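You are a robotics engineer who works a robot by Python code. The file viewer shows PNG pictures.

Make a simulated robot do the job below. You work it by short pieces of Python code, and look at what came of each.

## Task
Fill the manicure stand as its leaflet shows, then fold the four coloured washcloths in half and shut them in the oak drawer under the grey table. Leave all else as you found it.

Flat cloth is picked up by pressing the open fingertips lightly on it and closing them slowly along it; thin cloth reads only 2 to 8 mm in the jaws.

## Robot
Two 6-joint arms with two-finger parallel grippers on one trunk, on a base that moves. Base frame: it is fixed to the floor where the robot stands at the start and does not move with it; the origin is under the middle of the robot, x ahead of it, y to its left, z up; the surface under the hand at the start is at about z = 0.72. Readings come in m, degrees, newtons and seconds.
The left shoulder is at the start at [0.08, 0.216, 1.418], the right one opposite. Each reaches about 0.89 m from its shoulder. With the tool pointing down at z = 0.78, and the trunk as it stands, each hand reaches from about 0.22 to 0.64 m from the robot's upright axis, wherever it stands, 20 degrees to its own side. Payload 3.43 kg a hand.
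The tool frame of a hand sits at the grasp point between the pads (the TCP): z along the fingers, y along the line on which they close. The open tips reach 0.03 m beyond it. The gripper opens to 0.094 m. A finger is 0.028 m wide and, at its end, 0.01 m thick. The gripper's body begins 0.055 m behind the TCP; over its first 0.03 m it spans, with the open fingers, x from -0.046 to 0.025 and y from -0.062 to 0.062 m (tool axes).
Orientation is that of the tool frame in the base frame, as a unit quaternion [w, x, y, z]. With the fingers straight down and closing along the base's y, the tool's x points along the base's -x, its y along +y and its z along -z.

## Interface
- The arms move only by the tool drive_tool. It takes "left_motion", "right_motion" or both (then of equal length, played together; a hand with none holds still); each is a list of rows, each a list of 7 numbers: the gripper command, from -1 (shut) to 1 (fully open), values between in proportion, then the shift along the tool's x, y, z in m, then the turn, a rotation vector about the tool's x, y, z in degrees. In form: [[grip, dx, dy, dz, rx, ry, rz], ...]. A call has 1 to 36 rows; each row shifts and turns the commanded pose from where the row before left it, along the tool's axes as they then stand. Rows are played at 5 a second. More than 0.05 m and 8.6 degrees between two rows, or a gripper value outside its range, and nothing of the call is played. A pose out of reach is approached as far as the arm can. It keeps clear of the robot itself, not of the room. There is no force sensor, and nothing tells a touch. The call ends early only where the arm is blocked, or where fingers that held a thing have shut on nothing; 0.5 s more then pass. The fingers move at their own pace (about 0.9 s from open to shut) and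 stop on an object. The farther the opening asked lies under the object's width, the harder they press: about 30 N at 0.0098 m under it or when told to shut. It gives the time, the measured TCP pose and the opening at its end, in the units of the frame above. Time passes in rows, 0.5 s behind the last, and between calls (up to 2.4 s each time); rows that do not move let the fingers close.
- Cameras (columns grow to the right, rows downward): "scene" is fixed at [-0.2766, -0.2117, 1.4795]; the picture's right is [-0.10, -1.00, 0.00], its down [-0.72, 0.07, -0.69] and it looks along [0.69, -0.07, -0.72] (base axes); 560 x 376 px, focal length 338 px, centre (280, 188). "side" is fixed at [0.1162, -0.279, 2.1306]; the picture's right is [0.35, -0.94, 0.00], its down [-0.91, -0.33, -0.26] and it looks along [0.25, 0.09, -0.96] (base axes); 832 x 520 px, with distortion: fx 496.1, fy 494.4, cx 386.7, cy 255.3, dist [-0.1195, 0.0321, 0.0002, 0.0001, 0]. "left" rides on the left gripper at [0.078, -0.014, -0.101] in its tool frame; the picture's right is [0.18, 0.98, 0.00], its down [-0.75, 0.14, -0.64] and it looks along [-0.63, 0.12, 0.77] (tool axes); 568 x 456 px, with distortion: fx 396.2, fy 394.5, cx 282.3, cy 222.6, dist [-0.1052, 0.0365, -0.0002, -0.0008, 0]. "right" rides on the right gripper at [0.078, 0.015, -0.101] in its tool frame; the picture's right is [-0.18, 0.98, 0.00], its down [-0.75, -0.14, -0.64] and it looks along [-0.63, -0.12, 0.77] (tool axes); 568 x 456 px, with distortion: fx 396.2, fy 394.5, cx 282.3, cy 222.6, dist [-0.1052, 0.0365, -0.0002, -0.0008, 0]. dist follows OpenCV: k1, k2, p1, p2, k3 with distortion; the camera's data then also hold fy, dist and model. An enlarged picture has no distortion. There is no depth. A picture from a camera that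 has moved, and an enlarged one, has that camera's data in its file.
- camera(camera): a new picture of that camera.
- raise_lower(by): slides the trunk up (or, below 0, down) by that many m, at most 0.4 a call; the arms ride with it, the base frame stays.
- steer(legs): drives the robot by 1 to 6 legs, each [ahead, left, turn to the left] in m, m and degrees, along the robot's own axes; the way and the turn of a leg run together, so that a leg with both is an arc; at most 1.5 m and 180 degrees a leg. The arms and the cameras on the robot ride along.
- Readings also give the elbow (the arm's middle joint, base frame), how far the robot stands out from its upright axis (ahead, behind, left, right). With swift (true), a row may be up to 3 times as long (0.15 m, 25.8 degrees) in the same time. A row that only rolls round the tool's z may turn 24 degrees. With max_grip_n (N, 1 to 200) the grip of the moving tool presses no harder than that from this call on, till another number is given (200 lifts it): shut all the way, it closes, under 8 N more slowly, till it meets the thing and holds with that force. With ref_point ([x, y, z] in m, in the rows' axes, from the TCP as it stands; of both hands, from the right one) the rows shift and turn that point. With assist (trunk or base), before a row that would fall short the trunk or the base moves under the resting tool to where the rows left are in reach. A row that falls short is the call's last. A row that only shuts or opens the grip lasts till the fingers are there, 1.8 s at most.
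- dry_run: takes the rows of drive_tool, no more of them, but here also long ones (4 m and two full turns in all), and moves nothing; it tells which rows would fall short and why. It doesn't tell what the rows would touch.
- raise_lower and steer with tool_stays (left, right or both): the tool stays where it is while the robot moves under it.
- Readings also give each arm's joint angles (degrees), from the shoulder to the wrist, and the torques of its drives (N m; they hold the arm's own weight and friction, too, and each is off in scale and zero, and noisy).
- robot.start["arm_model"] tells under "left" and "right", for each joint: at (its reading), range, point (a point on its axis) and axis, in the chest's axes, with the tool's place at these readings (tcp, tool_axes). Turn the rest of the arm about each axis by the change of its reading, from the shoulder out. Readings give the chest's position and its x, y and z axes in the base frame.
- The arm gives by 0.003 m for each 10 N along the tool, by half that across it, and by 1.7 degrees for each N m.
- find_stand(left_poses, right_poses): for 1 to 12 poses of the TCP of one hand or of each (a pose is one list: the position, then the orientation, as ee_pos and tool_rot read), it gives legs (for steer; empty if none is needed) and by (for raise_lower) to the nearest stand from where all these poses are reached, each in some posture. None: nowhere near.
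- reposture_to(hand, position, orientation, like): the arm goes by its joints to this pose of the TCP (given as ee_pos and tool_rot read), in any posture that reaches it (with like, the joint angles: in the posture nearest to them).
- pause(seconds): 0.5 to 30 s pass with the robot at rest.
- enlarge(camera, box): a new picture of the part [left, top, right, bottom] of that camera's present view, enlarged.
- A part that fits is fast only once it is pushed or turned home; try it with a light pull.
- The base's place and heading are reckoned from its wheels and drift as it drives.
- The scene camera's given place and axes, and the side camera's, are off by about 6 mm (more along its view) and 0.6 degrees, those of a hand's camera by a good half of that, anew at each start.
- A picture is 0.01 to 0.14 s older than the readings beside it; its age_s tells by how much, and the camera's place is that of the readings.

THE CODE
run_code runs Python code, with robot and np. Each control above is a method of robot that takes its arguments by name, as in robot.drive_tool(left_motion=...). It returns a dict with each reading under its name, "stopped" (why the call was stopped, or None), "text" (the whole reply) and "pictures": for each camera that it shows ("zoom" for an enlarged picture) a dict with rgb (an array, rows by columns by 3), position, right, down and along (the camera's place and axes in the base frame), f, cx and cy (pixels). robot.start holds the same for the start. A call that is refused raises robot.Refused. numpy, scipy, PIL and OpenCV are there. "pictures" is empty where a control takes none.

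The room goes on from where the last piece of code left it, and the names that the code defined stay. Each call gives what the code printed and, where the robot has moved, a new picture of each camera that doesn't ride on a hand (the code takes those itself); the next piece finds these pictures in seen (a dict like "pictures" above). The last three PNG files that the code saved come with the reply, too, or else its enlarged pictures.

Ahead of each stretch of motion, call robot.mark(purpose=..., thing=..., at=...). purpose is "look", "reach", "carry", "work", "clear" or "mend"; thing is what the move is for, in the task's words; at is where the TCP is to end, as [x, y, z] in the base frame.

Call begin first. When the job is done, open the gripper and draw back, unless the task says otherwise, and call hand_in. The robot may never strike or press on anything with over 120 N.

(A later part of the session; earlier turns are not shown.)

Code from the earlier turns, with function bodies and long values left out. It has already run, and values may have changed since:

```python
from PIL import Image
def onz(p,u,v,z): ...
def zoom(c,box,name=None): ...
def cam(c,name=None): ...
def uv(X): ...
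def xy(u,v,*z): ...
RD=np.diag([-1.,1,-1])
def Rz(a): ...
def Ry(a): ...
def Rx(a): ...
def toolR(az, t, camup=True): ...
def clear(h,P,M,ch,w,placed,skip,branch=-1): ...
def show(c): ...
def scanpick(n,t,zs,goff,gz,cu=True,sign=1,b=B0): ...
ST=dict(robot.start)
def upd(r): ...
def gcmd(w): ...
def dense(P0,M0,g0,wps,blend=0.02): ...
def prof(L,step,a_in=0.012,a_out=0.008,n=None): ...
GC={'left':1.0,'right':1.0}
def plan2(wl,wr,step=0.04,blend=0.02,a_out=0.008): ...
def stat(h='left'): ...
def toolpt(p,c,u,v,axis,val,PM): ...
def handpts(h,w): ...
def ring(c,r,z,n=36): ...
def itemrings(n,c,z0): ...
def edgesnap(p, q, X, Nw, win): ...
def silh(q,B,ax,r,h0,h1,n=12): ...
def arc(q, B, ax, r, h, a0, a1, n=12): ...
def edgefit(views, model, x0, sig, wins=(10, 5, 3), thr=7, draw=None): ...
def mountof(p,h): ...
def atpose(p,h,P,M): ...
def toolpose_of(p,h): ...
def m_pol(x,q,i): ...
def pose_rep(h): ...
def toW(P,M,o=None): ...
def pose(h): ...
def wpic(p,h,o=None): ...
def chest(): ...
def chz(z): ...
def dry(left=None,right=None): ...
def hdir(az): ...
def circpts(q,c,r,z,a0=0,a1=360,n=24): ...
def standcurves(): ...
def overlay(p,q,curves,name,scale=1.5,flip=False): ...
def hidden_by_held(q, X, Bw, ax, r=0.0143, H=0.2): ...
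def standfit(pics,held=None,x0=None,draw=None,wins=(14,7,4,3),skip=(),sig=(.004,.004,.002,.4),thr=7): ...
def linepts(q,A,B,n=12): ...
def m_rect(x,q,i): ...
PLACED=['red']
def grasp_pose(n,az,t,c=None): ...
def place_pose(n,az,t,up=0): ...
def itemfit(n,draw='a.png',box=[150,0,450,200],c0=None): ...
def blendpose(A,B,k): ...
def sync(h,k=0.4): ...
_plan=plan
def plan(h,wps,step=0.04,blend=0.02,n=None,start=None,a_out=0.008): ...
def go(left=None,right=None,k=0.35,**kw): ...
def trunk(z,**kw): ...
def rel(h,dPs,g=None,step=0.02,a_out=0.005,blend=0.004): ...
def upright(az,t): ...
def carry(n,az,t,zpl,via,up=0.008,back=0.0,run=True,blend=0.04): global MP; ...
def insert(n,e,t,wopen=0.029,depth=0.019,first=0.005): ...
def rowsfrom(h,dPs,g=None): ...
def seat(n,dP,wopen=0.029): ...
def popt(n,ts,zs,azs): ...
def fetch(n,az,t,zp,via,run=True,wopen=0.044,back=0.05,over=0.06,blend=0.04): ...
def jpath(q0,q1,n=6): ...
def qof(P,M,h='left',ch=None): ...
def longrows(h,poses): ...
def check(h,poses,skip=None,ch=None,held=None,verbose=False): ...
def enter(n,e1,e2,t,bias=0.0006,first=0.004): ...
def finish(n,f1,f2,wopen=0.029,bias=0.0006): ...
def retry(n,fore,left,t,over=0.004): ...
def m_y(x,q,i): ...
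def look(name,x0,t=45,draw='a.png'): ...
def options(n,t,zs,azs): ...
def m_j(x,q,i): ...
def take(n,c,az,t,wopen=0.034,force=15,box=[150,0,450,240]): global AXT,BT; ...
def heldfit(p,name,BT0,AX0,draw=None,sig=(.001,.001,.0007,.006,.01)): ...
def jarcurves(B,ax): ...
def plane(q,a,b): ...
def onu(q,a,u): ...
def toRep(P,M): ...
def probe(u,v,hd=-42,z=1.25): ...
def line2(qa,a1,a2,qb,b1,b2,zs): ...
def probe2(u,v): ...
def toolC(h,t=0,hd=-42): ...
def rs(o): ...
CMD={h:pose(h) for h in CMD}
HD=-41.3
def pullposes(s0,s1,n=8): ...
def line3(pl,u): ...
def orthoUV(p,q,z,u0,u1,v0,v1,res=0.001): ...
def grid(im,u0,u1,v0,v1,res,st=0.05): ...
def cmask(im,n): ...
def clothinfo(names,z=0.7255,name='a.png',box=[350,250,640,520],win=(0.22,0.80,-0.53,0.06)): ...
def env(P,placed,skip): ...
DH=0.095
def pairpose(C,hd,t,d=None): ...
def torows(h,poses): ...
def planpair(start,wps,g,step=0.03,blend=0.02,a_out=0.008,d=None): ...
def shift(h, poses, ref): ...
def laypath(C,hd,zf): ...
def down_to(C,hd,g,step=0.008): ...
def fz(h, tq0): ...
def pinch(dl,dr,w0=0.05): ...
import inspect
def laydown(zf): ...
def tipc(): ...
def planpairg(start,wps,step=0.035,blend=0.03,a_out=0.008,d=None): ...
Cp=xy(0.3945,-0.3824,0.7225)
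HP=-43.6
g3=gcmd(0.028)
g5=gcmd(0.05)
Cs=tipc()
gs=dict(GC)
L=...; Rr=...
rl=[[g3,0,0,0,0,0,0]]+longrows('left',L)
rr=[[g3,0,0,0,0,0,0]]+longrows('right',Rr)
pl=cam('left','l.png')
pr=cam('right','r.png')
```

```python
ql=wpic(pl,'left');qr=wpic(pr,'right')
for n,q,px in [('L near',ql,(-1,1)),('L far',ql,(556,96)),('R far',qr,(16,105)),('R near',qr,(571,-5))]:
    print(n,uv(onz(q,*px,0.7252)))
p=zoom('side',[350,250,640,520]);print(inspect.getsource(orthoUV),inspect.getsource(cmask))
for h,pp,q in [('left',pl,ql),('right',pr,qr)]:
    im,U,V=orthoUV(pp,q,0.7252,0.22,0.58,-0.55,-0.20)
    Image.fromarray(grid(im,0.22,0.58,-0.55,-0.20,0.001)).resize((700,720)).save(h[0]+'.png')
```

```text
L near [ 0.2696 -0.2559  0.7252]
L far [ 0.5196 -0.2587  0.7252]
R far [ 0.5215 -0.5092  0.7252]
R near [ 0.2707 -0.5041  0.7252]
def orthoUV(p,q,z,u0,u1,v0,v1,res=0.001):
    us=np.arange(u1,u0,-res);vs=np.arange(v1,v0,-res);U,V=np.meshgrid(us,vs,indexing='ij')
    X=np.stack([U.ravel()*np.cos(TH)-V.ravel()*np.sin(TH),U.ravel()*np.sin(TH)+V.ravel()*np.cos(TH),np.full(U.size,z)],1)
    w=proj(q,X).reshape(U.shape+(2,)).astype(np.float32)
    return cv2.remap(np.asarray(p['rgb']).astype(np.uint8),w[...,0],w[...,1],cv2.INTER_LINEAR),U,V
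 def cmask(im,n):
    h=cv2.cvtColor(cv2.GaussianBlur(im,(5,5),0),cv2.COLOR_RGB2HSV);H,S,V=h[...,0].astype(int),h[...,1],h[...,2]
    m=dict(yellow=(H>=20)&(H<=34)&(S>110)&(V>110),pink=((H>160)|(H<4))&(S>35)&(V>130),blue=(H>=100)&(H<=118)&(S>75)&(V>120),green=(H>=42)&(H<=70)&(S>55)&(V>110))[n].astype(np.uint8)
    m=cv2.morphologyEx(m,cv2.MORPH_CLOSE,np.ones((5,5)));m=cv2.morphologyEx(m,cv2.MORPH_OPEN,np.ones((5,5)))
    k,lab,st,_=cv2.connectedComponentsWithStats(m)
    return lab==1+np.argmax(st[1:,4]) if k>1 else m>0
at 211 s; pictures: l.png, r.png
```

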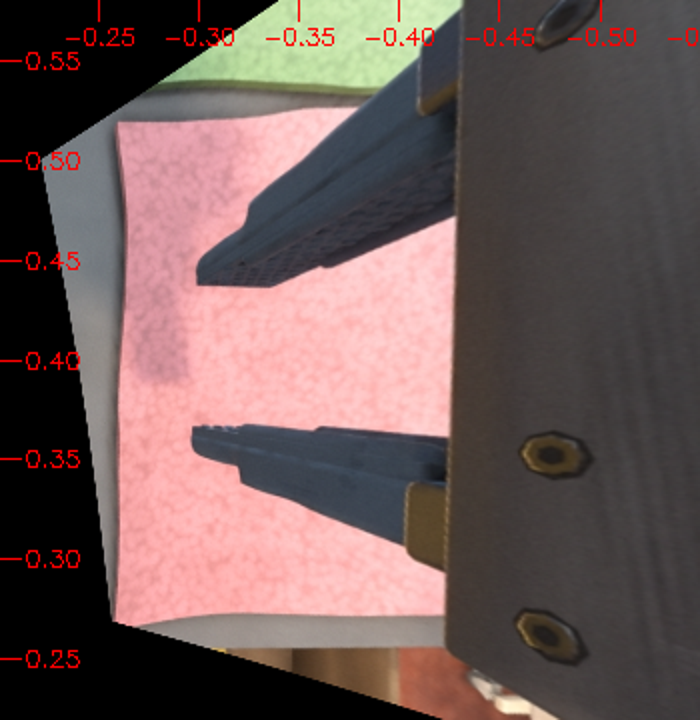

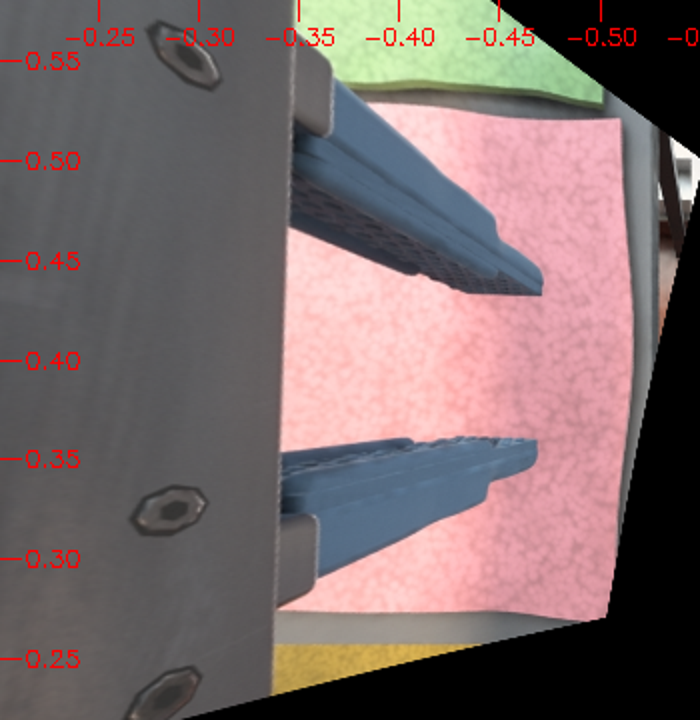

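```python
Cp=xy(0.3948,-0.382,0.7228);HP=-42.7
tq={h:np.array(ST[h+'_joint torques']) for h in CMD}
rl,rr,T=down_to(Cp,HP,g5,step=0.016)
print(len(rl))
robot.mark(purpose='reach',thing='pink washcloth',at=[float(x) for x in T['left'][0]])
if dry(rl,rr): go(rl,rr,k=0)
for h in CMD: print(h,'tip',uv(pose(h)[0]+0.03*pose(h)[1][:,2]),'F %.1f'%fz(h,tq[h]))
```

```text
7
left tip [ 0.3963 -0.2875  0.7248] F 2.7
right tip [ 0.3936 -0.4774  0.7243] F 2.5
at 213 s; pictures: scene, side
```

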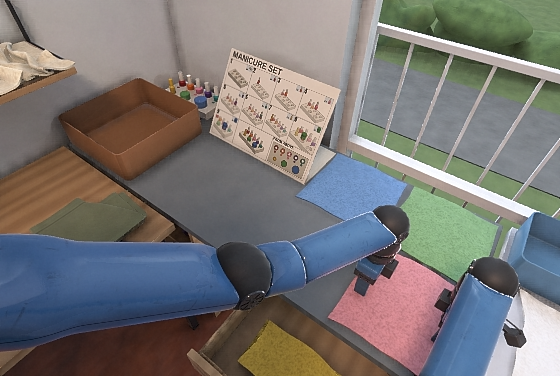

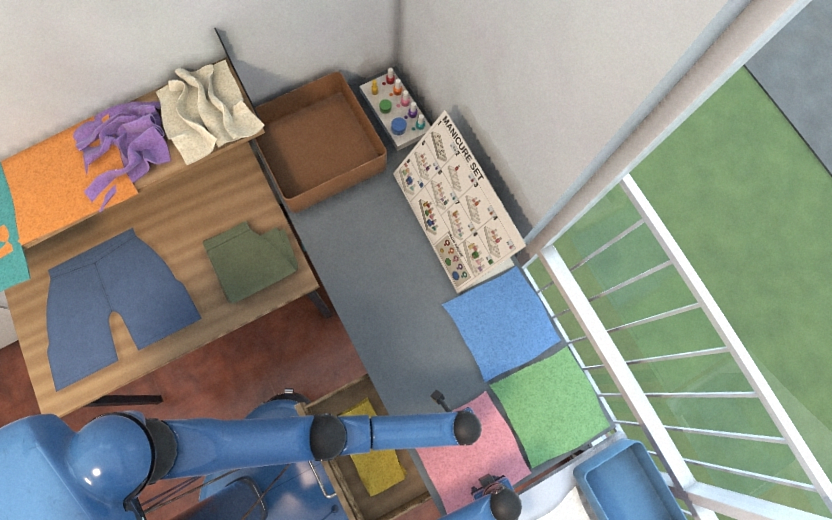

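```python
robot.mark(purpose='work',thing='pinch the pink washcloth along its middle',at=[float(x) for x in T['left'][0]])
pinch(0.001,0.001)
cam('left','l.png');cam('right','r.png')
```

```text
left w 0.0044 tip z 0.7245 F 4.1
right w 0.0044 tip z 0.7241 F 4.1
at 217 s; pictures: scene, side, l.png, r.png
```

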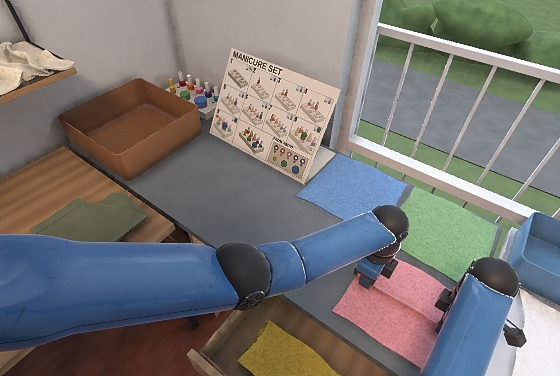

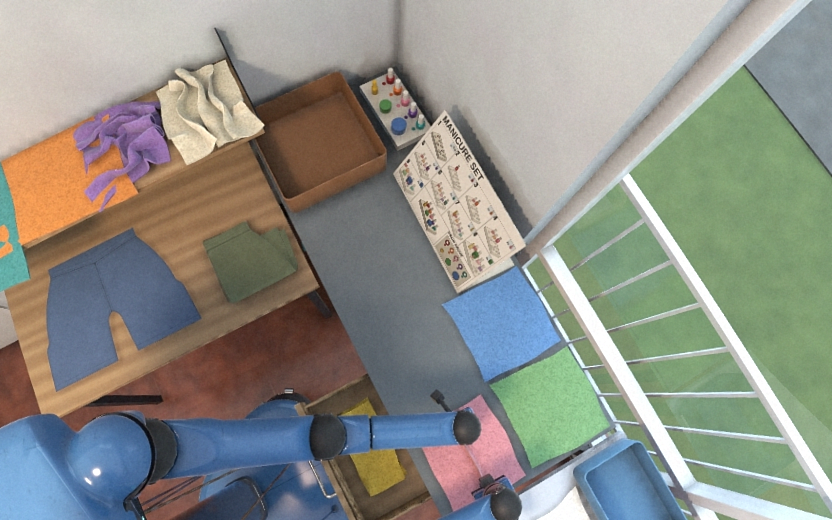

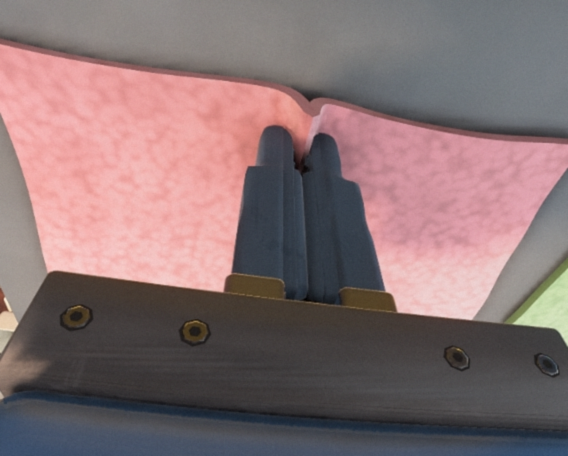

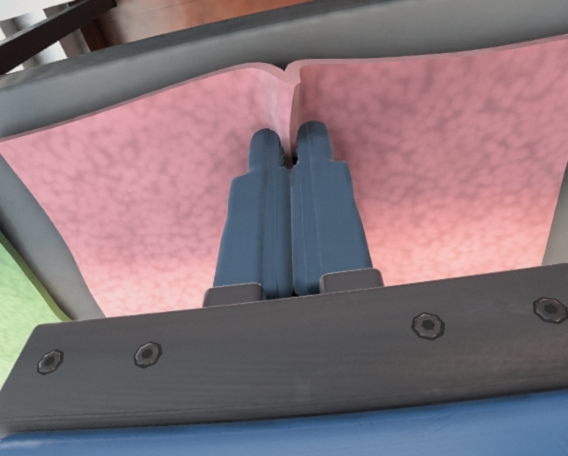

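```python
def layrows(hd,zf,step=0.028):
    C0=tipc()
    wp=laypath(C0,hd,zf)[:3]+[(xy(0.228,-0.25,0.80),HD,24),(xy(0.229,-0.25,zf+0.124),HD,17)]+laydown(zf)
    L,Rr=planpair((C0,hd,0),wp,-1,step=step)
    check('left',L,'cloth');check('right',Rr,'cloth')
    return L,Rr,longrows('left',L),longrows('right',Rr)
L,Rr,rl,rr=layrows(HP,0.612)
print(np.round(rl[0],4),np.round(rr[0],4))
robot.mark(purpose='carry',thing='pink washcloth, folded in half, into the oak drawer',at=[float(x) for x in L[-1][0]])
if dry(rl,rr): go(rl,rr,k=0)
stat('left');stat('right')
cam('left','l.png');cam('right','r.png');zd=zoom('side',[290,370,470,520],'b.png')
```

```text
left 24 rows {'hand': (0.011, 'panel', 23), 'arm': (0.051, 'panel', 23), 'jm': (14, 11), 'held': (9,)} Dmax 0.660 end q [-29. -15.   0. 106.  -4. -84. -61.]
   chest margin 0.058 row 0
right 24 rows {'hand': (0.012, 'panel', 23), 'arm': (0.052, 'panel', 23), 'jm': (11, 3), 'held': (9,)} Dmax 0.603 end q [-28. -16.   0. 106.  -4. -84. -62.]
   chest margin 0.058 row 0
[-1.     -0.     -0.0012 -0.0094 -1.1968 -0.     -0.    ] [-1.      0.      0.0012 -0.0094  1.1968  0.      0.    ]
left P [-0.0253 -0.1868  0.6544] uv [ 0.1062 -0.1558  0.6544] tilt 7.90 az -131.29 ylevel 7.89 w 0.0044 q [-28.9, -15.4, 0.0, 106.2, -4.1, -83.9, -60.9] chest [-0.3252, -0.0232, 1.2496] base [-0.328, -0.0258, -42.9] t 223.0
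right P [-0.1498 -0.3304  0.6541] uv [ 0.1097 -0.3458  0.6541] tilt 8.32 az 48.88 ylevel -8.32 w 0.0044 q [-27.6, -16.0, 0.0, 106.5, -3.8, -83.1, -62.3] chest [-0.3252, -0.0232, 1.2496] base [-0.328, -0.0258, -42.9] t 223.0
at 223 s; pictures: scene, side, l.png, r.png, b.png
```

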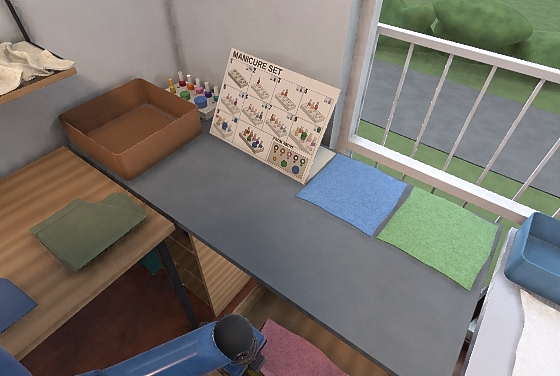

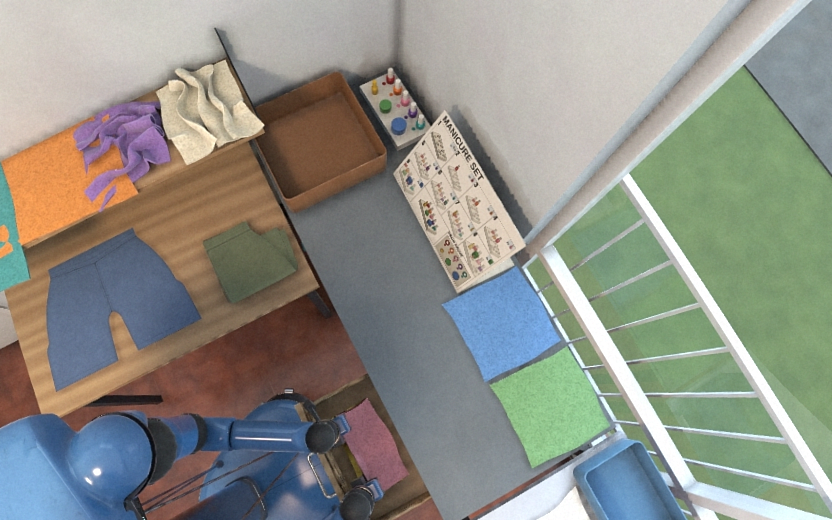

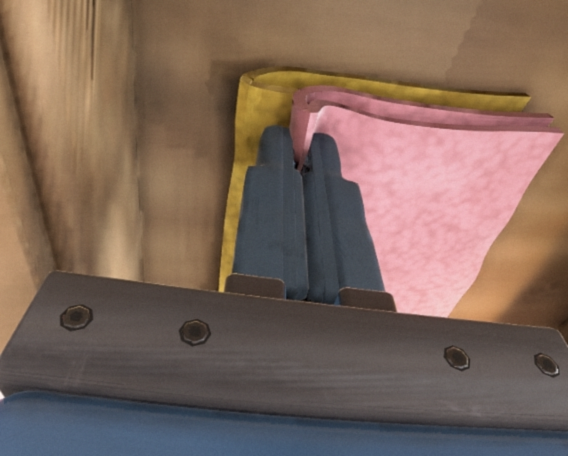

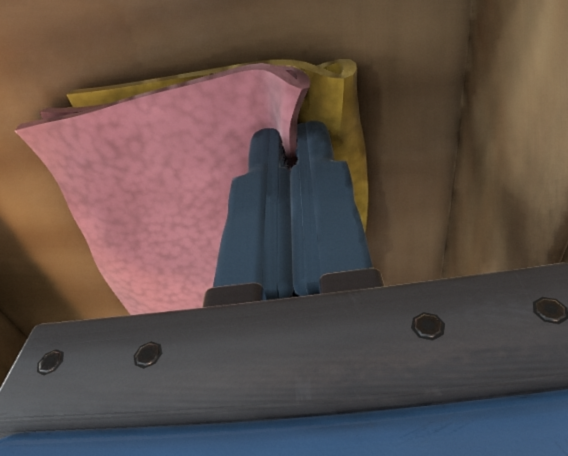

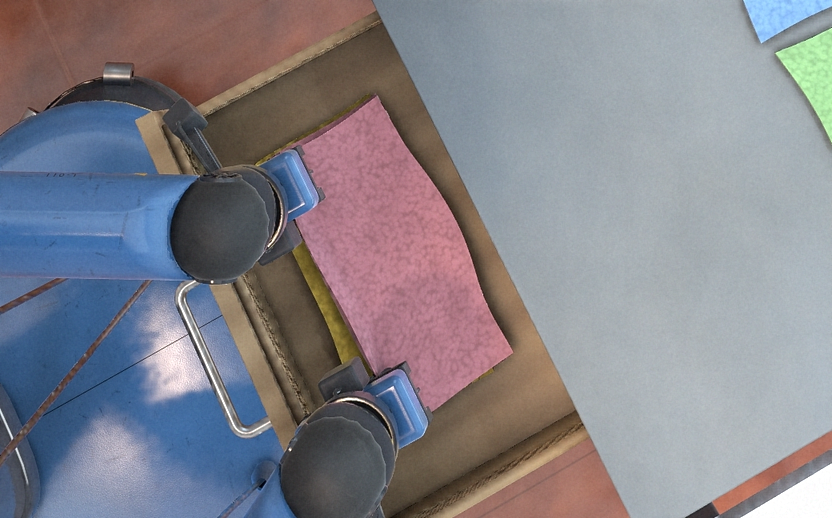

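```python
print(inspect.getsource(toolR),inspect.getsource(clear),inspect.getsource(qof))
print(robot.start['arm_model']['left'] if False else [ (j['range']) for j in robot.start['arm_model']['left']['joints']] if 'joints' in robot.start['arm_model']['left'] else robot.start['arm_model']['left'])
for h,v in [('left',-0.114),('right',-0.376)]:
    for t in (20,25,30,35,40):
        M=Rz(-42)@Ry(-t)@RD
        tip=xy(0.562,v,0.725+0.014*np.sin(np.radians(t)));P=tip-0.03*M[:,2]
        c=clear(h,P,M,chest(),0.08,PLACED,'cloth')
        print(h,t,None if c is None else (round(c['D'],3),c['q'].round(0),round(c['jm'])))
```

```text
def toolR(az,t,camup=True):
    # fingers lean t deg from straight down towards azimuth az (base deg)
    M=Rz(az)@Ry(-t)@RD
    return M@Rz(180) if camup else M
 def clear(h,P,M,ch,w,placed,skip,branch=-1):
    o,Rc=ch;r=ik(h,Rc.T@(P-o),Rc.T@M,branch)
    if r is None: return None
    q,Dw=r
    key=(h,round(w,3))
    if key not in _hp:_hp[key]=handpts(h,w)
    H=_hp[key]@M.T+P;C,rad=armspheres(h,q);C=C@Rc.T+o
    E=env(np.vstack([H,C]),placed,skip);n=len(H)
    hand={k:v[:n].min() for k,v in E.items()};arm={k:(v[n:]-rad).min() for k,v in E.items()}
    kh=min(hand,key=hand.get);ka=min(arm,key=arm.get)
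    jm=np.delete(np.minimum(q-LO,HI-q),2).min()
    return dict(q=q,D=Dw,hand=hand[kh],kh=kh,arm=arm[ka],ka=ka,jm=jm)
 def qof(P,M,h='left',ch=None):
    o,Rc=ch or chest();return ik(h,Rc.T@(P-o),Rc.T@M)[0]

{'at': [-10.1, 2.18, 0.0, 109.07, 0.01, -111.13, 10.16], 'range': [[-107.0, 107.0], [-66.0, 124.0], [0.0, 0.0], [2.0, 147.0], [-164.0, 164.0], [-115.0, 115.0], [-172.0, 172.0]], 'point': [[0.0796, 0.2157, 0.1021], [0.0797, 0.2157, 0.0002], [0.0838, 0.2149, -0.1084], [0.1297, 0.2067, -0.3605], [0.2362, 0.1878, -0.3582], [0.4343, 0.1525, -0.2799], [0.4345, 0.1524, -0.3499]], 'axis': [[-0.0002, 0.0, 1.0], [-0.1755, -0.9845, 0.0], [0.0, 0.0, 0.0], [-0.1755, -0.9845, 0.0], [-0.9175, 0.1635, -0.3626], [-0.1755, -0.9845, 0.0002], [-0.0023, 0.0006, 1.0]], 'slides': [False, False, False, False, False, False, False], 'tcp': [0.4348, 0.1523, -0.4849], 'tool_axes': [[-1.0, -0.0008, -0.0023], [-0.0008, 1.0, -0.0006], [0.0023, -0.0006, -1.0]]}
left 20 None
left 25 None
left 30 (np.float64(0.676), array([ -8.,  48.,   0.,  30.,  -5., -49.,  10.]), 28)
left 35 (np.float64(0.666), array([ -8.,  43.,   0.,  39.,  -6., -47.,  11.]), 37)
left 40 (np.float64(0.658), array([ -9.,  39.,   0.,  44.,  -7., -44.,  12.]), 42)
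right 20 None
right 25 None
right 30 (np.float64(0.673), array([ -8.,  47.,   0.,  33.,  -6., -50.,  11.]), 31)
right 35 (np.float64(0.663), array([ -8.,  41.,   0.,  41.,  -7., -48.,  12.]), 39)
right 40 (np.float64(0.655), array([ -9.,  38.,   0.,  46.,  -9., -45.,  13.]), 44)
at 223 s; pictures: none, as the robot has not moved
```

```python
TS=35;MS=Rz(-42)@Ry(-TS)@RD;g8=gcmd(0.085)
VS={'left':-0.1135,'right':-0.379}
def slidepose(h,u,dz):
    # u: place of the lowest fingertip edge; dz: its height over the cloth
    low=xy(u,VS[h],0.7248+dz);return low-0.03*MS[:,2]-0.014*MS[:,0]
print(MS[:,0],MS[:,2])
gs=dict(GC);GC['left']=GC['right']=g3
W={}
for h in CMD:
    P,M=CMD[h];v0=uv(P)[1]
    M1=toolC(h,12,HD);M2=blendpose((P,toolC(h,22,HD)),(P,MS),0.25)[1];M3=blendpose((P,toolC(h,35,HD)),(P,MS),0.85)[1]
    W[h]=[(xy(0.112,v0,0.70),M1,g3),(xy(0.19,v0+(VS[h]-v0)*0.3,0.80),M2,g5),(xy(0.40,VS[h],0.81),M3,g8),(slidepose(h,0.558,0.012),MS,g8)]
(rl,L),(rr,Rr)=plan2(W['left'],W['right'],step=0.04,blend=0.03)
GC.update(gs)
check('left',L,None);check('right',Rr,None)
rl=[[g3,0,0,0,0,0,0]]+rl;rr=[[g3,0,0,0,0,0,0]]+rr
print(len(rl),np.abs(np.array(rl)[:,4:]).max(0),dry(rl,rr))
print('hand gap',min(np.linalg.norm((handpts('left',0.085)@a[1].T+a[0])[:,None]-(handpts('right',0.085)@b[1].T+b[0])[None],axis=2).min() for a,b in zip(L,Rr)))
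```

```text
[-0.6087  0.5481 -0.5736] [ 0.4263 -0.3838 -0.8192]
left 21 rows {'hand': (0.015, 'table', 20), 'arm': (0.058, 'panel', 0), 'jm': (22, 5), 'held': (9,)} Dmax 0.667 end q [ -8.  44.   0.  38.  -6. -48.  10.]
   chest margin 0.058 row 9
right 21 rows {'hand': (0.015, 'table', 20), 'arm': (0.059, 'panel', 0), 'jm': (22, 5), 'held': (9,)} Dmax 0.663 end q [ -8.  43.   0.  41.  -7. -49.  11.]
   chest margin 0.058 row 10
22 [3.2376 1.19   6.5531] True
hand gap 0.09128500994415595
at 223 s; pictures: scene, side
```

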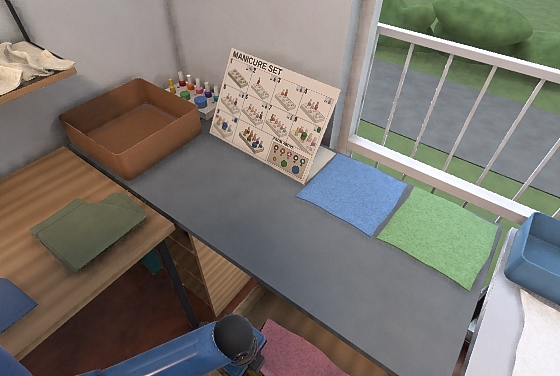

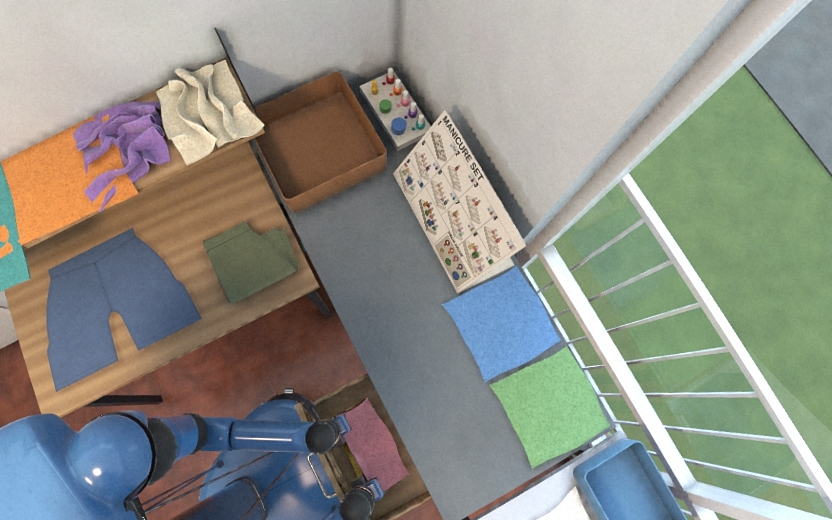

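```python
robot.mark(purpose='clear',thing='pink washcloth',at=[float(x) for x in L[3][0]])
go(rl[:1],rr[:1],k=0)
robot.mark(purpose='reach',thing='blue and green washcloths',at=[float(x) for x in L[-1][0]])
go(rl[1:],rr[1:])
stat('left');stat('right')
tq={h:np.array(ST[h+'_joint torques']) for h in CMD}
for h in CMD: print(h,uv(pose(h)[0]+0.03*pose(h)[1][:,2]+0.014*pose(h)[1][:,0]),tq[h])
pl=cam('left','l.png');pr=cam('right','r.png');zd=zoom('side',[290,370,470,520],'b.png')
```

```text
left P [ 0.3339 -0.4525  0.7687] uv [ 0.5509 -0.1128  0.7687] tilt 35.25 az -41.95 ylevel 0.25 w 0.0833 q [-8.4, 43.4, 0.0, 39.7, -6.2, -48.3, 10.3] chest [-0.3249, -0.0233, 1.2496] base [-0.328, -0.0258, -42.9] t 228.5
right P [ 0.1565 -0.6519  0.7692] uv [ 0.5525 -0.3797  0.7692] tilt 35.11 az -41.68 ylevel 0.12 w 0.0853 q [-7.8, 42.5, 0.0, 41.4, -6.1, -49.2, 10.8] chest [-0.3249, -0.0233, 1.2496] base [-0.328, -0.0258, -42.9] t 228.5
left [ 0.5568 -0.1126  0.7361] [ 0.   19.17 -0.36  7.25 -0.02  0.64 -0.05]
right [ 0.5583 -0.3796  0.7366] [ 0.6  20.01  0.01  8.53  0.05  0.79 -0.01]
at 228 s; pictures: scene, side, l.png, r.png, b.png
```

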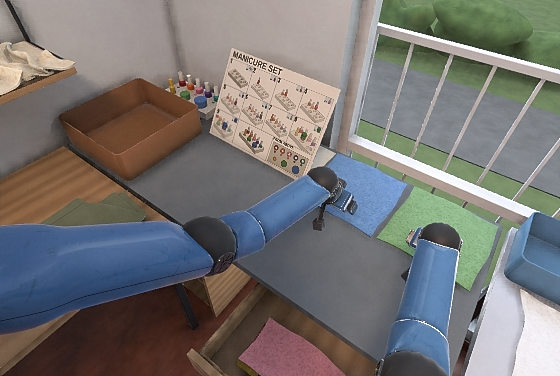

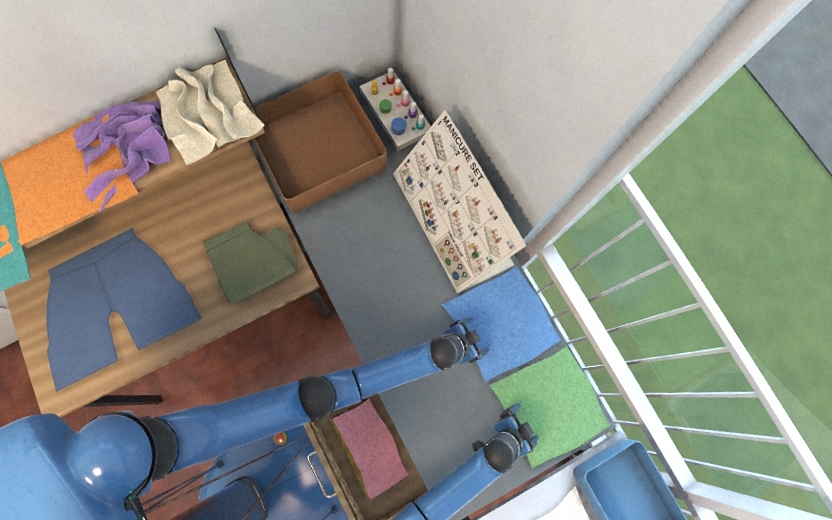

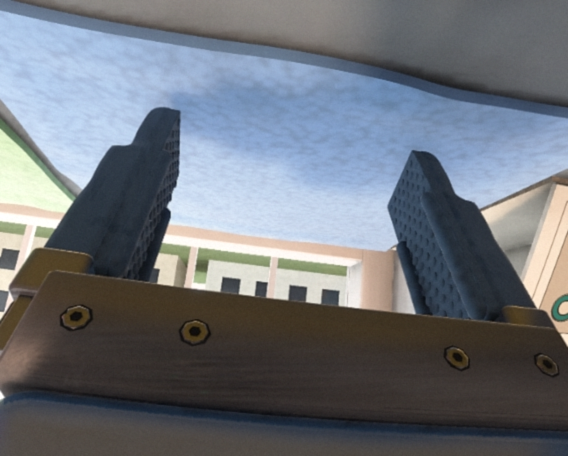

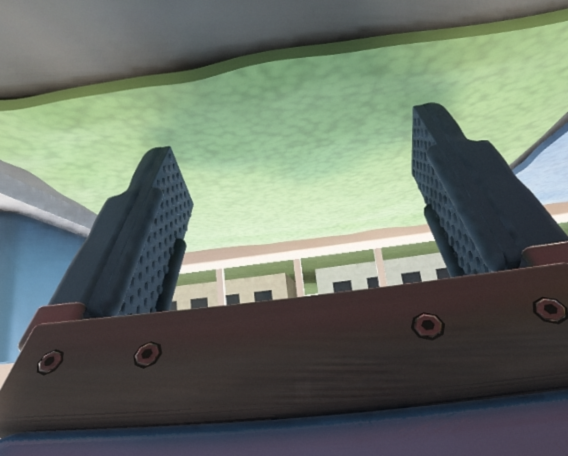

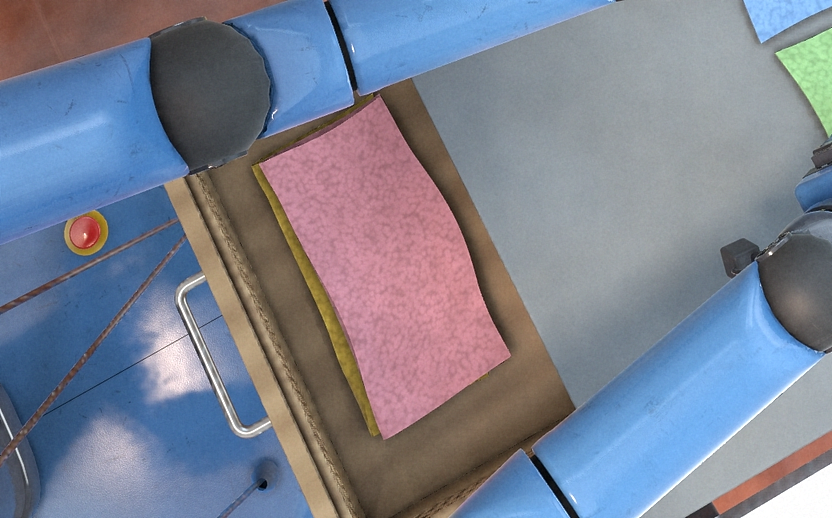

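```python
def lowz(h): P,M=pose(h);return uv(P+0.03*M[:,2]+0.014*M[:,0])
(rl,L),(rr,Rr)=plan2([(slidepose('left',0.558,-0.003),MS,g8)],[(slidepose('right',0.559,-0.003),MS,g8)],step=0.006,a_out=0.003)
robot.mark(purpose='reach',thing='blue and green washcloths',at=[float(x) for x in L[-1][0]])
go(rl,rr,k=0)
for h in CMD: print(h,len(rl),lowz(h),'F %.1f'%fz(h,tq[h]),np.array(ST[h+'_joint torques'])-tq[h])
pl=cam('left','l.png');pr=cam('right','r.png')
```

```text
left 4 [ 0.5576 -0.1127  0.7242] F 1.4 [ 0.06 -0.82  0.19 -0.81  0.03  0.04 -0.01]
right 4 [ 0.5591 -0.3793  0.7236] F 2.8 [-0.71 -2.06 -0.11 -1.   -0.05 -0.35  0.11]
at 230 s; pictures: scene, side, l.png, r.png
```

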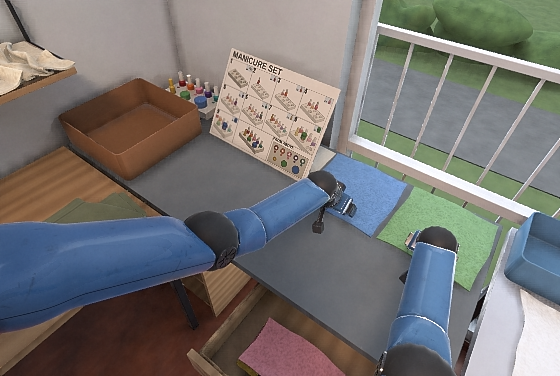

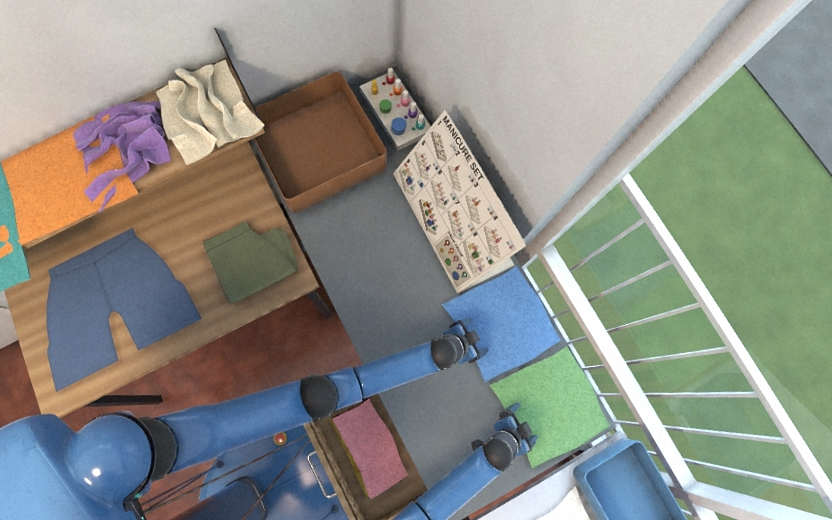

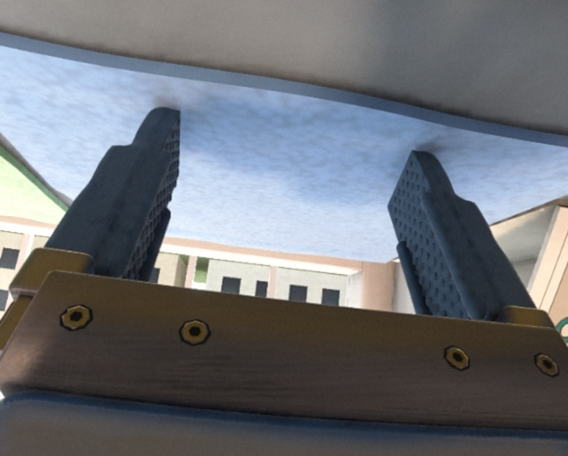

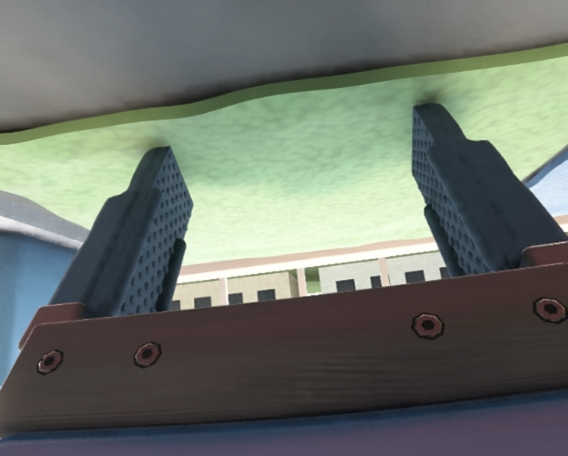

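```python
U0={'left':0.558,'right':0.559};DZ={'left':-0.005,'right':-0.0045}
(rl,L),(rr,Rr)=plan2(*[[(slidepose(h,U0[h],DZ[h]),MS,g8),(slidepose(h,U0[h]-0.06,DZ[h]),MS,g8)] for h in ('left','right')],step=0.014,a_out=0.008,blend=0.001)
for h,r in (('left',rl),('right',rr)): r.insert(0,[g8,0,0,0,0,0,0])
# put the small press into the first row
for h,r,ps in (('left',rl,L),('right',rr,Rr)):
    ps.insert(0,(slidepose(h,U0[h],DZ[h]),MS,g8));r[:]=longrows(h,ps)
robot.mark(purpose='work',thing='slide the blue and green washcloths within reach',at=[float(x) for x in slidepose('left',0.297,0)])
go(rl,rr,k=0)
for h in CMD: print(h,len(rl),lowz(h),'F %.1f'%fz(h,tq[h]),np.array(ST[h+'_joint torques'])-tq[h])
pl=cam('left','l.png');pr=cam('right','r.png')
```

```text
left 7 [ 0.5007 -0.1137  0.7238] F 10.7 [-0.54 -7.53  0.52 -3.76  0.17 -1.67  0.  ]
right 7 [ 0.5017 -0.3791  0.7235] F 9.8 [-1.02 -7.72 -0.05 -2.28  0.1  -1.46  0.15]
at 231 s; pictures: scene, side, l.png, r.png
```

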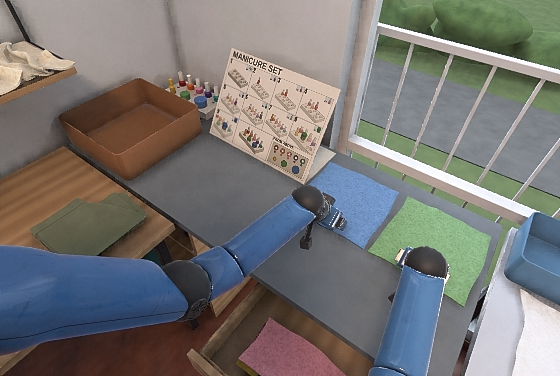

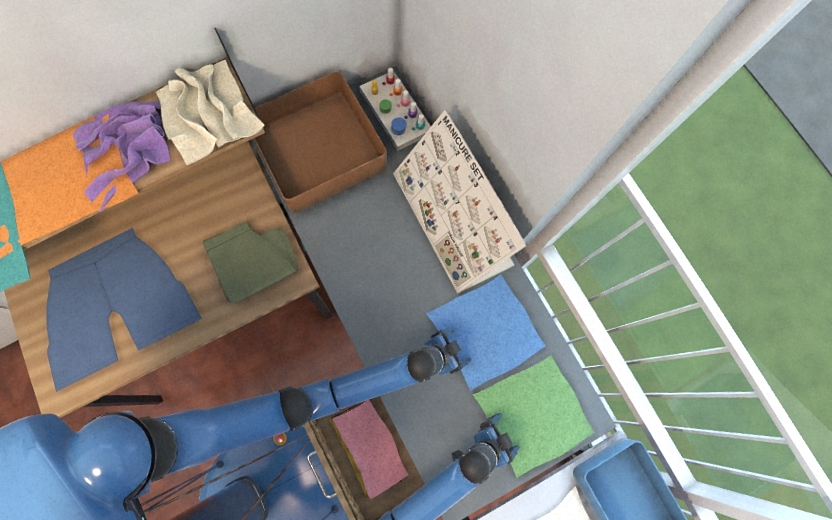

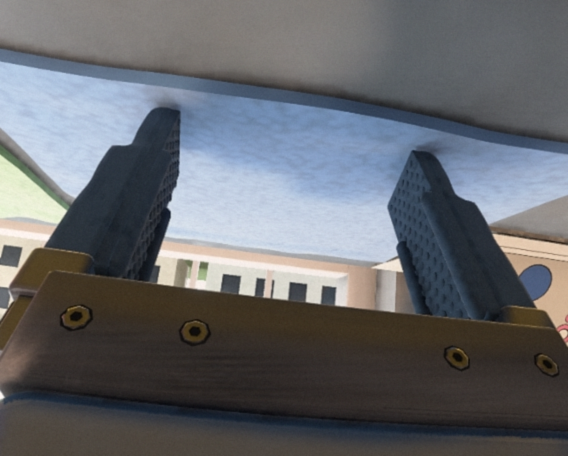

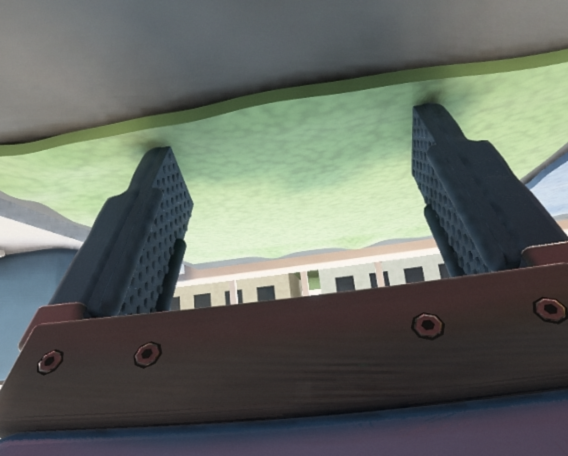

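```python
ql=wpic(pl,'left');qr=wpic(pr,'right')
for n,q,pts in [('L',ql,[(160,87),(290,105),(425,127)]),('R',qr,[(160,128),(290,99),(425,80)])]:
    print(n,[np.round(uv(onz(q,*p_,0.7252))[:2],4) for p_ in pts])
CI=clothinfo(['blue','green'])
```

```text
L [array([ 0.4861, -0.1614]), array([ 0.4841, -0.1206]), array([ 0.4824, -0.076 ])]
R [array([ 0.4832, -0.4176]), array([ 0.4805, -0.3746]), array([ 0.4824, -0.3339])]
blue centre 0.6098 -0.1134 area 0.0597  u 0.492..0.731 (0.240) v -0.237..0.009 (0.246) ang 0.7 -0.6
green centre 0.6133 -0.3779 area 0.0571  u 0.500..0.731 (0.231) v -0.501..-0.258 (0.244) ang 0.3 -2.7
at 231 s; pictures: a.png
```

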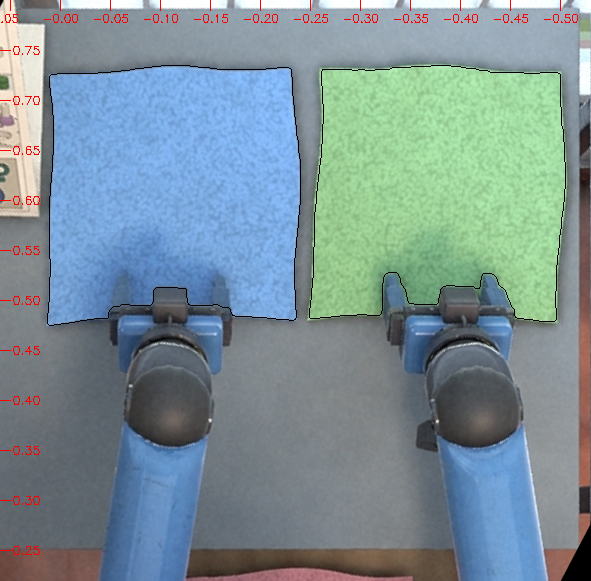

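```python
(rl,L),(rr,Rr)=plan2(*[[(slidepose(h,0.293,DZ[h]),MS,g8)] for h in ('left','right')],step=0.025,a_out=0.008)
check('left',L,'cloth');check('right',Rr,'cloth')
if dry(rl,rr): go(rl,rr,k=0)
for h in CMD: print(h,len(rl),lowz(h),np.array(ST[h+'_joint torques']))
pl=cam('left','l.png');pr=cam('right','r.png');CI=clothinfo(['blue','green'])
```

```text
left 11 rows {'hand': (0.037, 'dside', 10), 'arm': (0.13, 'dside', 5), 'jm': (40, 10), 'held': (9,)} Dmax 0.616 end q [-14.  -4.   0. 107.  -8. -69.  14.]
   chest margin 0.058 row 0
right 11 rows {'hand': (0.037, 'dside', 9), 'arm': (0.13, 'panel', 5), 'jm': (39, 10), 'held': (9,)} Dmax 0.614 end q [-15.  -5.   0. 108. -10. -69.  16.]
   chest margin 0.058 row 0
left 11 [ 0.2954 -0.1136  0.7238] [-0.68  2.78 -0.22  4.42  0.18 -0.97 -0.05]
right 11 [ 0.2959 -0.3785  0.7235] [-1.04  2.68 -0.12  4.87  0.52 -1.09  0.19]
blue centre 0.4014 -0.1121 area 0.0610  u 0.280..0.525 (0.246) v -0.235..0.010 (0.246) ang 0.5 -1.0
green centre 0.4047 -0.3757 area 0.0584  u 0.288..0.525 (0.236) v -0.499..-0.255 (0.244) ang -0.4 -2.4
at 234 s; pictures: scene, side, l.png, r.png, a.png
```

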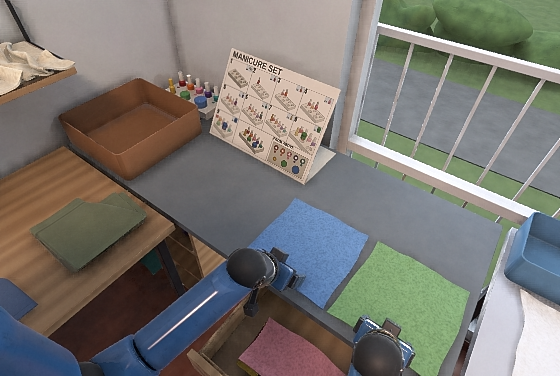

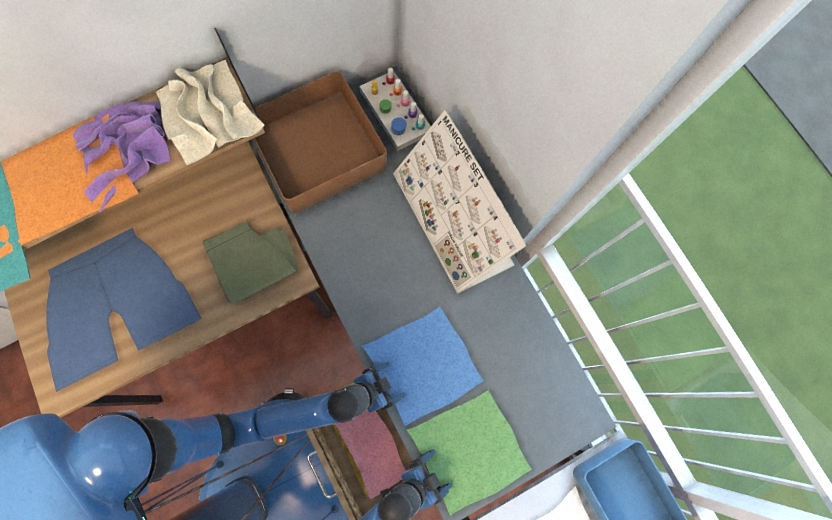

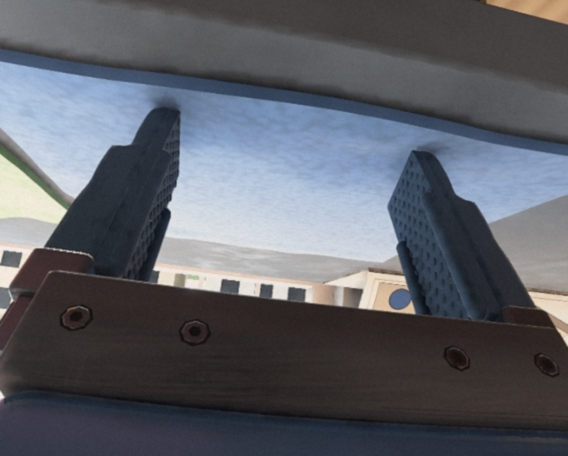

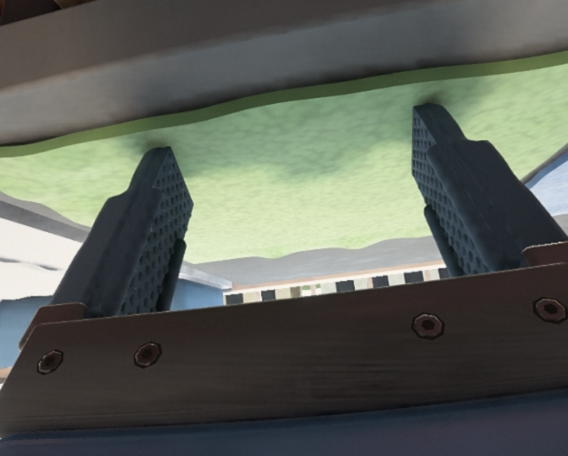

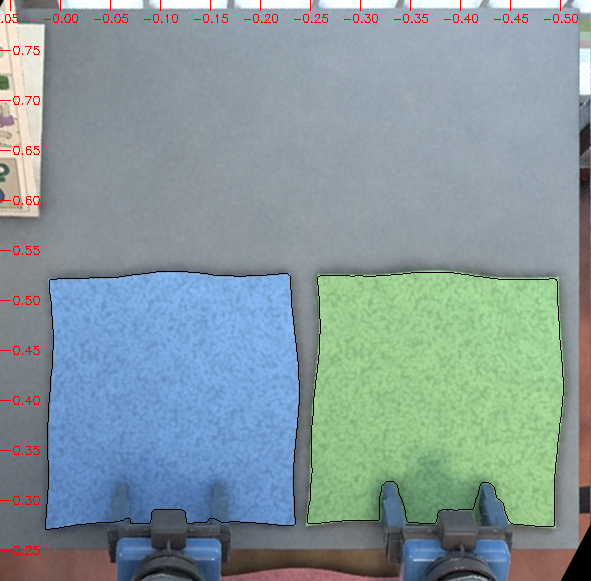

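```python
Cb=xy(0.400,-0.112,0.7228);HB=-42.2
T=pairpose(Cb+[0,0,0.058],HB,0)
W={}
for h in CMD:
    P,M=CMD[h];Pm,Mm=blendpose((P,M),T[h],0.5)
    W[h]=[(P+[0,0,0.025],M,g8),(Pm+[0,0,0.025],Mm,gcmd(0.06)),(*T[h],g5)]
(rl,L),(rr,Rr)=plan2(W['left'],W['right'],step=0.04,blend=0.015)
check('left',L,'cloth');check('right',Rr,'cloth')
print('low',min((handpts(h,0.085)@a[1].T+a[0])[:,2].min() for h,ps in (('left',L[2:]),('right',Rr[2:])) for a in ps))
print('hand gap',min(np.linalg.norm((handpts('left',0.085)@a[1].T+a[0])[:,None]-(handpts('right',0.085)@b[1].T+b[0])[None],axis=2).min() for a,b in zip(L,Rr)))
robot.mark(purpose='reach',thing='blue washcloth',at=[float(x) for x in L[-1][0]])
if dry(rl,rr): go(rl,rr)
stat('left');stat('right')
pl=cam('left','l.png');pr=cam('right','r.png')
```

```text
left 19 rows {'hand': (0.046, 'dside', 0), 'arm': (0.136, 'panel', 7), 'jm': (10, 15), 'held': (9,)} Dmax 0.597 end q [   1.   34.    0.   71.   -0. -105.  -92.]
   chest margin 0.058 row 3
right 19 rows {'hand': (0.046, 'dside', 0), 'arm': (0.135, 'panel', 6), 'jm': (17, 13), 'held': (9,)} Dmax 0.646 end q [-25.  45.   0.  51.   0. -96. -64.]
   chest margin 0.058 row 3
low 0.746851095139043
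hand gap 0.09448202022384454
left P [ 0.2862 -0.2811  0.8109] uv [ 0.4008 -0.0174  0.8109] tilt 0.23 az -131.87 ylevel -0.21 w 0.0507 q [1.1, 34.1, 0.0, 70.8, -0.1, -105.1, -91.7] chest [-0.3249, -0.0234, 1.2496] base [-0.328, -0.0258, -42.9] t 238.2
right P [ 0.1589 -0.4212  0.8107] uv [ 0.3999 -0.2067  0.8107] tilt 0.34 az 47.77 ylevel -0.14 w 0.0493 q [-24.8, 44.7, 0.0, 51.5, 0.2, -96.0, -64.2] chest [-0.3249, -0.0234, 1.2496] base [-0.328, -0.0258, -42.9] t 238.2
at 238 s; pictures: scene, side, l.png, r.png
```

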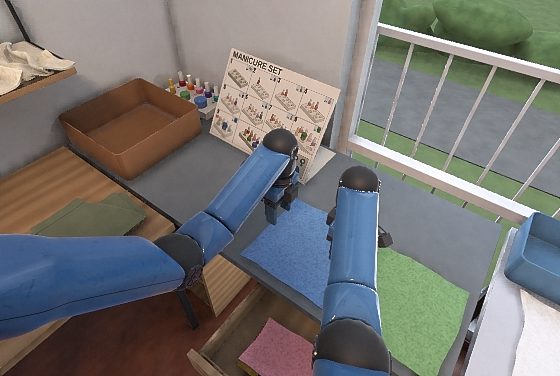

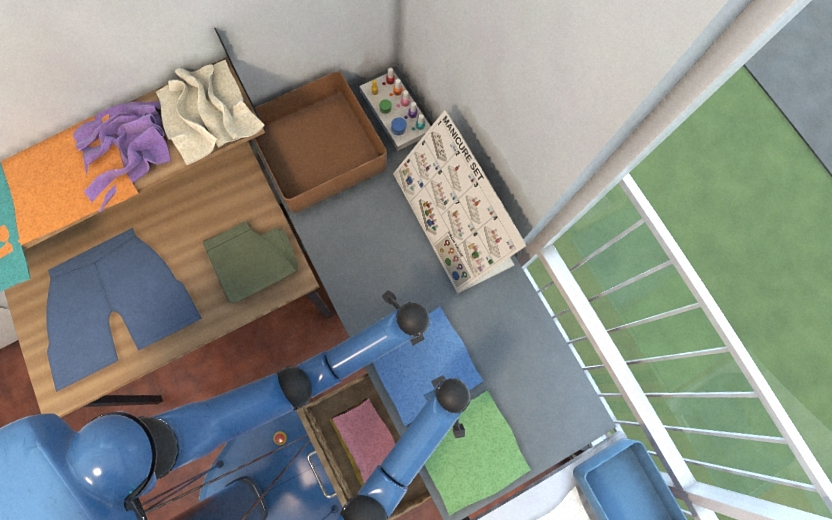

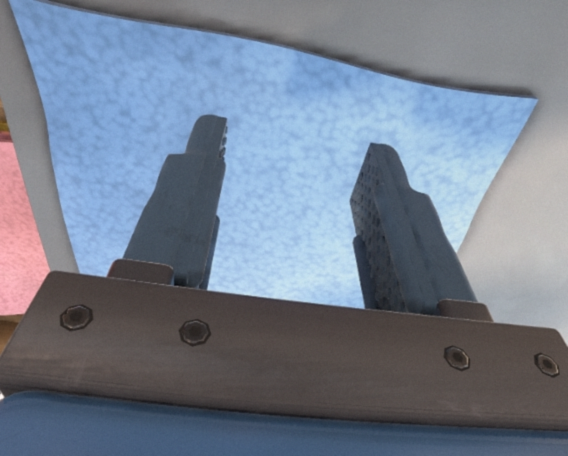

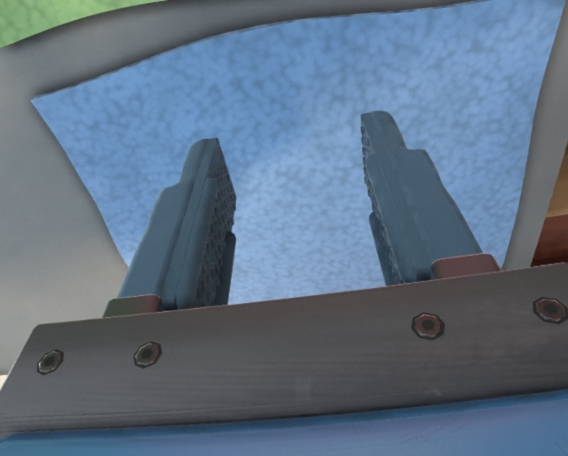

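```python
def corners(pl,pr,px):
    ql=wpic(pl,'left');qr=wpic(pr,'right');K=[uv(onz(q,*p_,0.7252))[:2] for q,p_ in zip((ql,ql,qr,qr),px)]
    Ln,Lf,Rf,Rn=K;ml=(Ln+Lf)/2;mr=(Rn+Rf)/2;c=(ml+mr)/2
    a1=-np.degrees(np.arctan2(ml[0]-mr[0],ml[1]-mr[1]));d=(Lf+Rf-Ln-Rn)/2;a2=np.degrees(np.arctan2(d[1],d[0]))
    print(np.round(K,4),'centre',c.round(4),'ang %.2f %.2f'%(a1,a2));return c,a1,a2
c,a1,a2=corners(pl,pr,[(8,-6),(537,99),(32,100),(565,-7)])
```

```text
[[ 0.27    0.0113]
 [ 0.5198  0.0103]
 [ 0.5269 -0.2333]
 [ 0.2767 -0.2349]] centre [ 0.3984 -0.1117] ang 1.61 0.08
at 238 s; pictures: none, as the robot has not moved
```

```python
Cb=xy(0.3985,-0.1117,0.7228);HB=-41.1
tq={h:np.array(ST[h+'_joint torques']) for h in CMD}
rl,rr,T=down_to(Cb,HB,g5,step=0.016)
robot.mark(purpose='reach',thing='blue washcloth',at=[float(x) for x in T['left'][0]])
if dry(rl,rr): go(rl,rr,k=0)
F={}
for h in CMD: F[h]=fz(h,tq[h]);print(h,'tip',uv(pose(h)[0]+0.03*pose(h)[1][:,2]),'F %.1f'%F[h])
if all(1.0<f<7 for f in F.values()):
    robot.mark(purpose='work',thing='pinch the blue washcloth along its middle',at=[float(x) for x in T['left'][0]])
    pinch(*[float(np.clip((5.5-F[h])*0.00035,0,0.0016)) for h in ('left','right')])
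cam('left','l.png');cam('right','r.png')
```

```text
left tip [ 0.3965 -0.0168  0.725 ] F 2.9
right tip [ 0.4004 -0.2067  0.7242] F 1.7
left w 0.0048 tip z 0.7244 F 3.4
right w 0.0048 tip z 0.7239 F 4.1
at 244 s; pictures: scene, side, l.png, r.png
```

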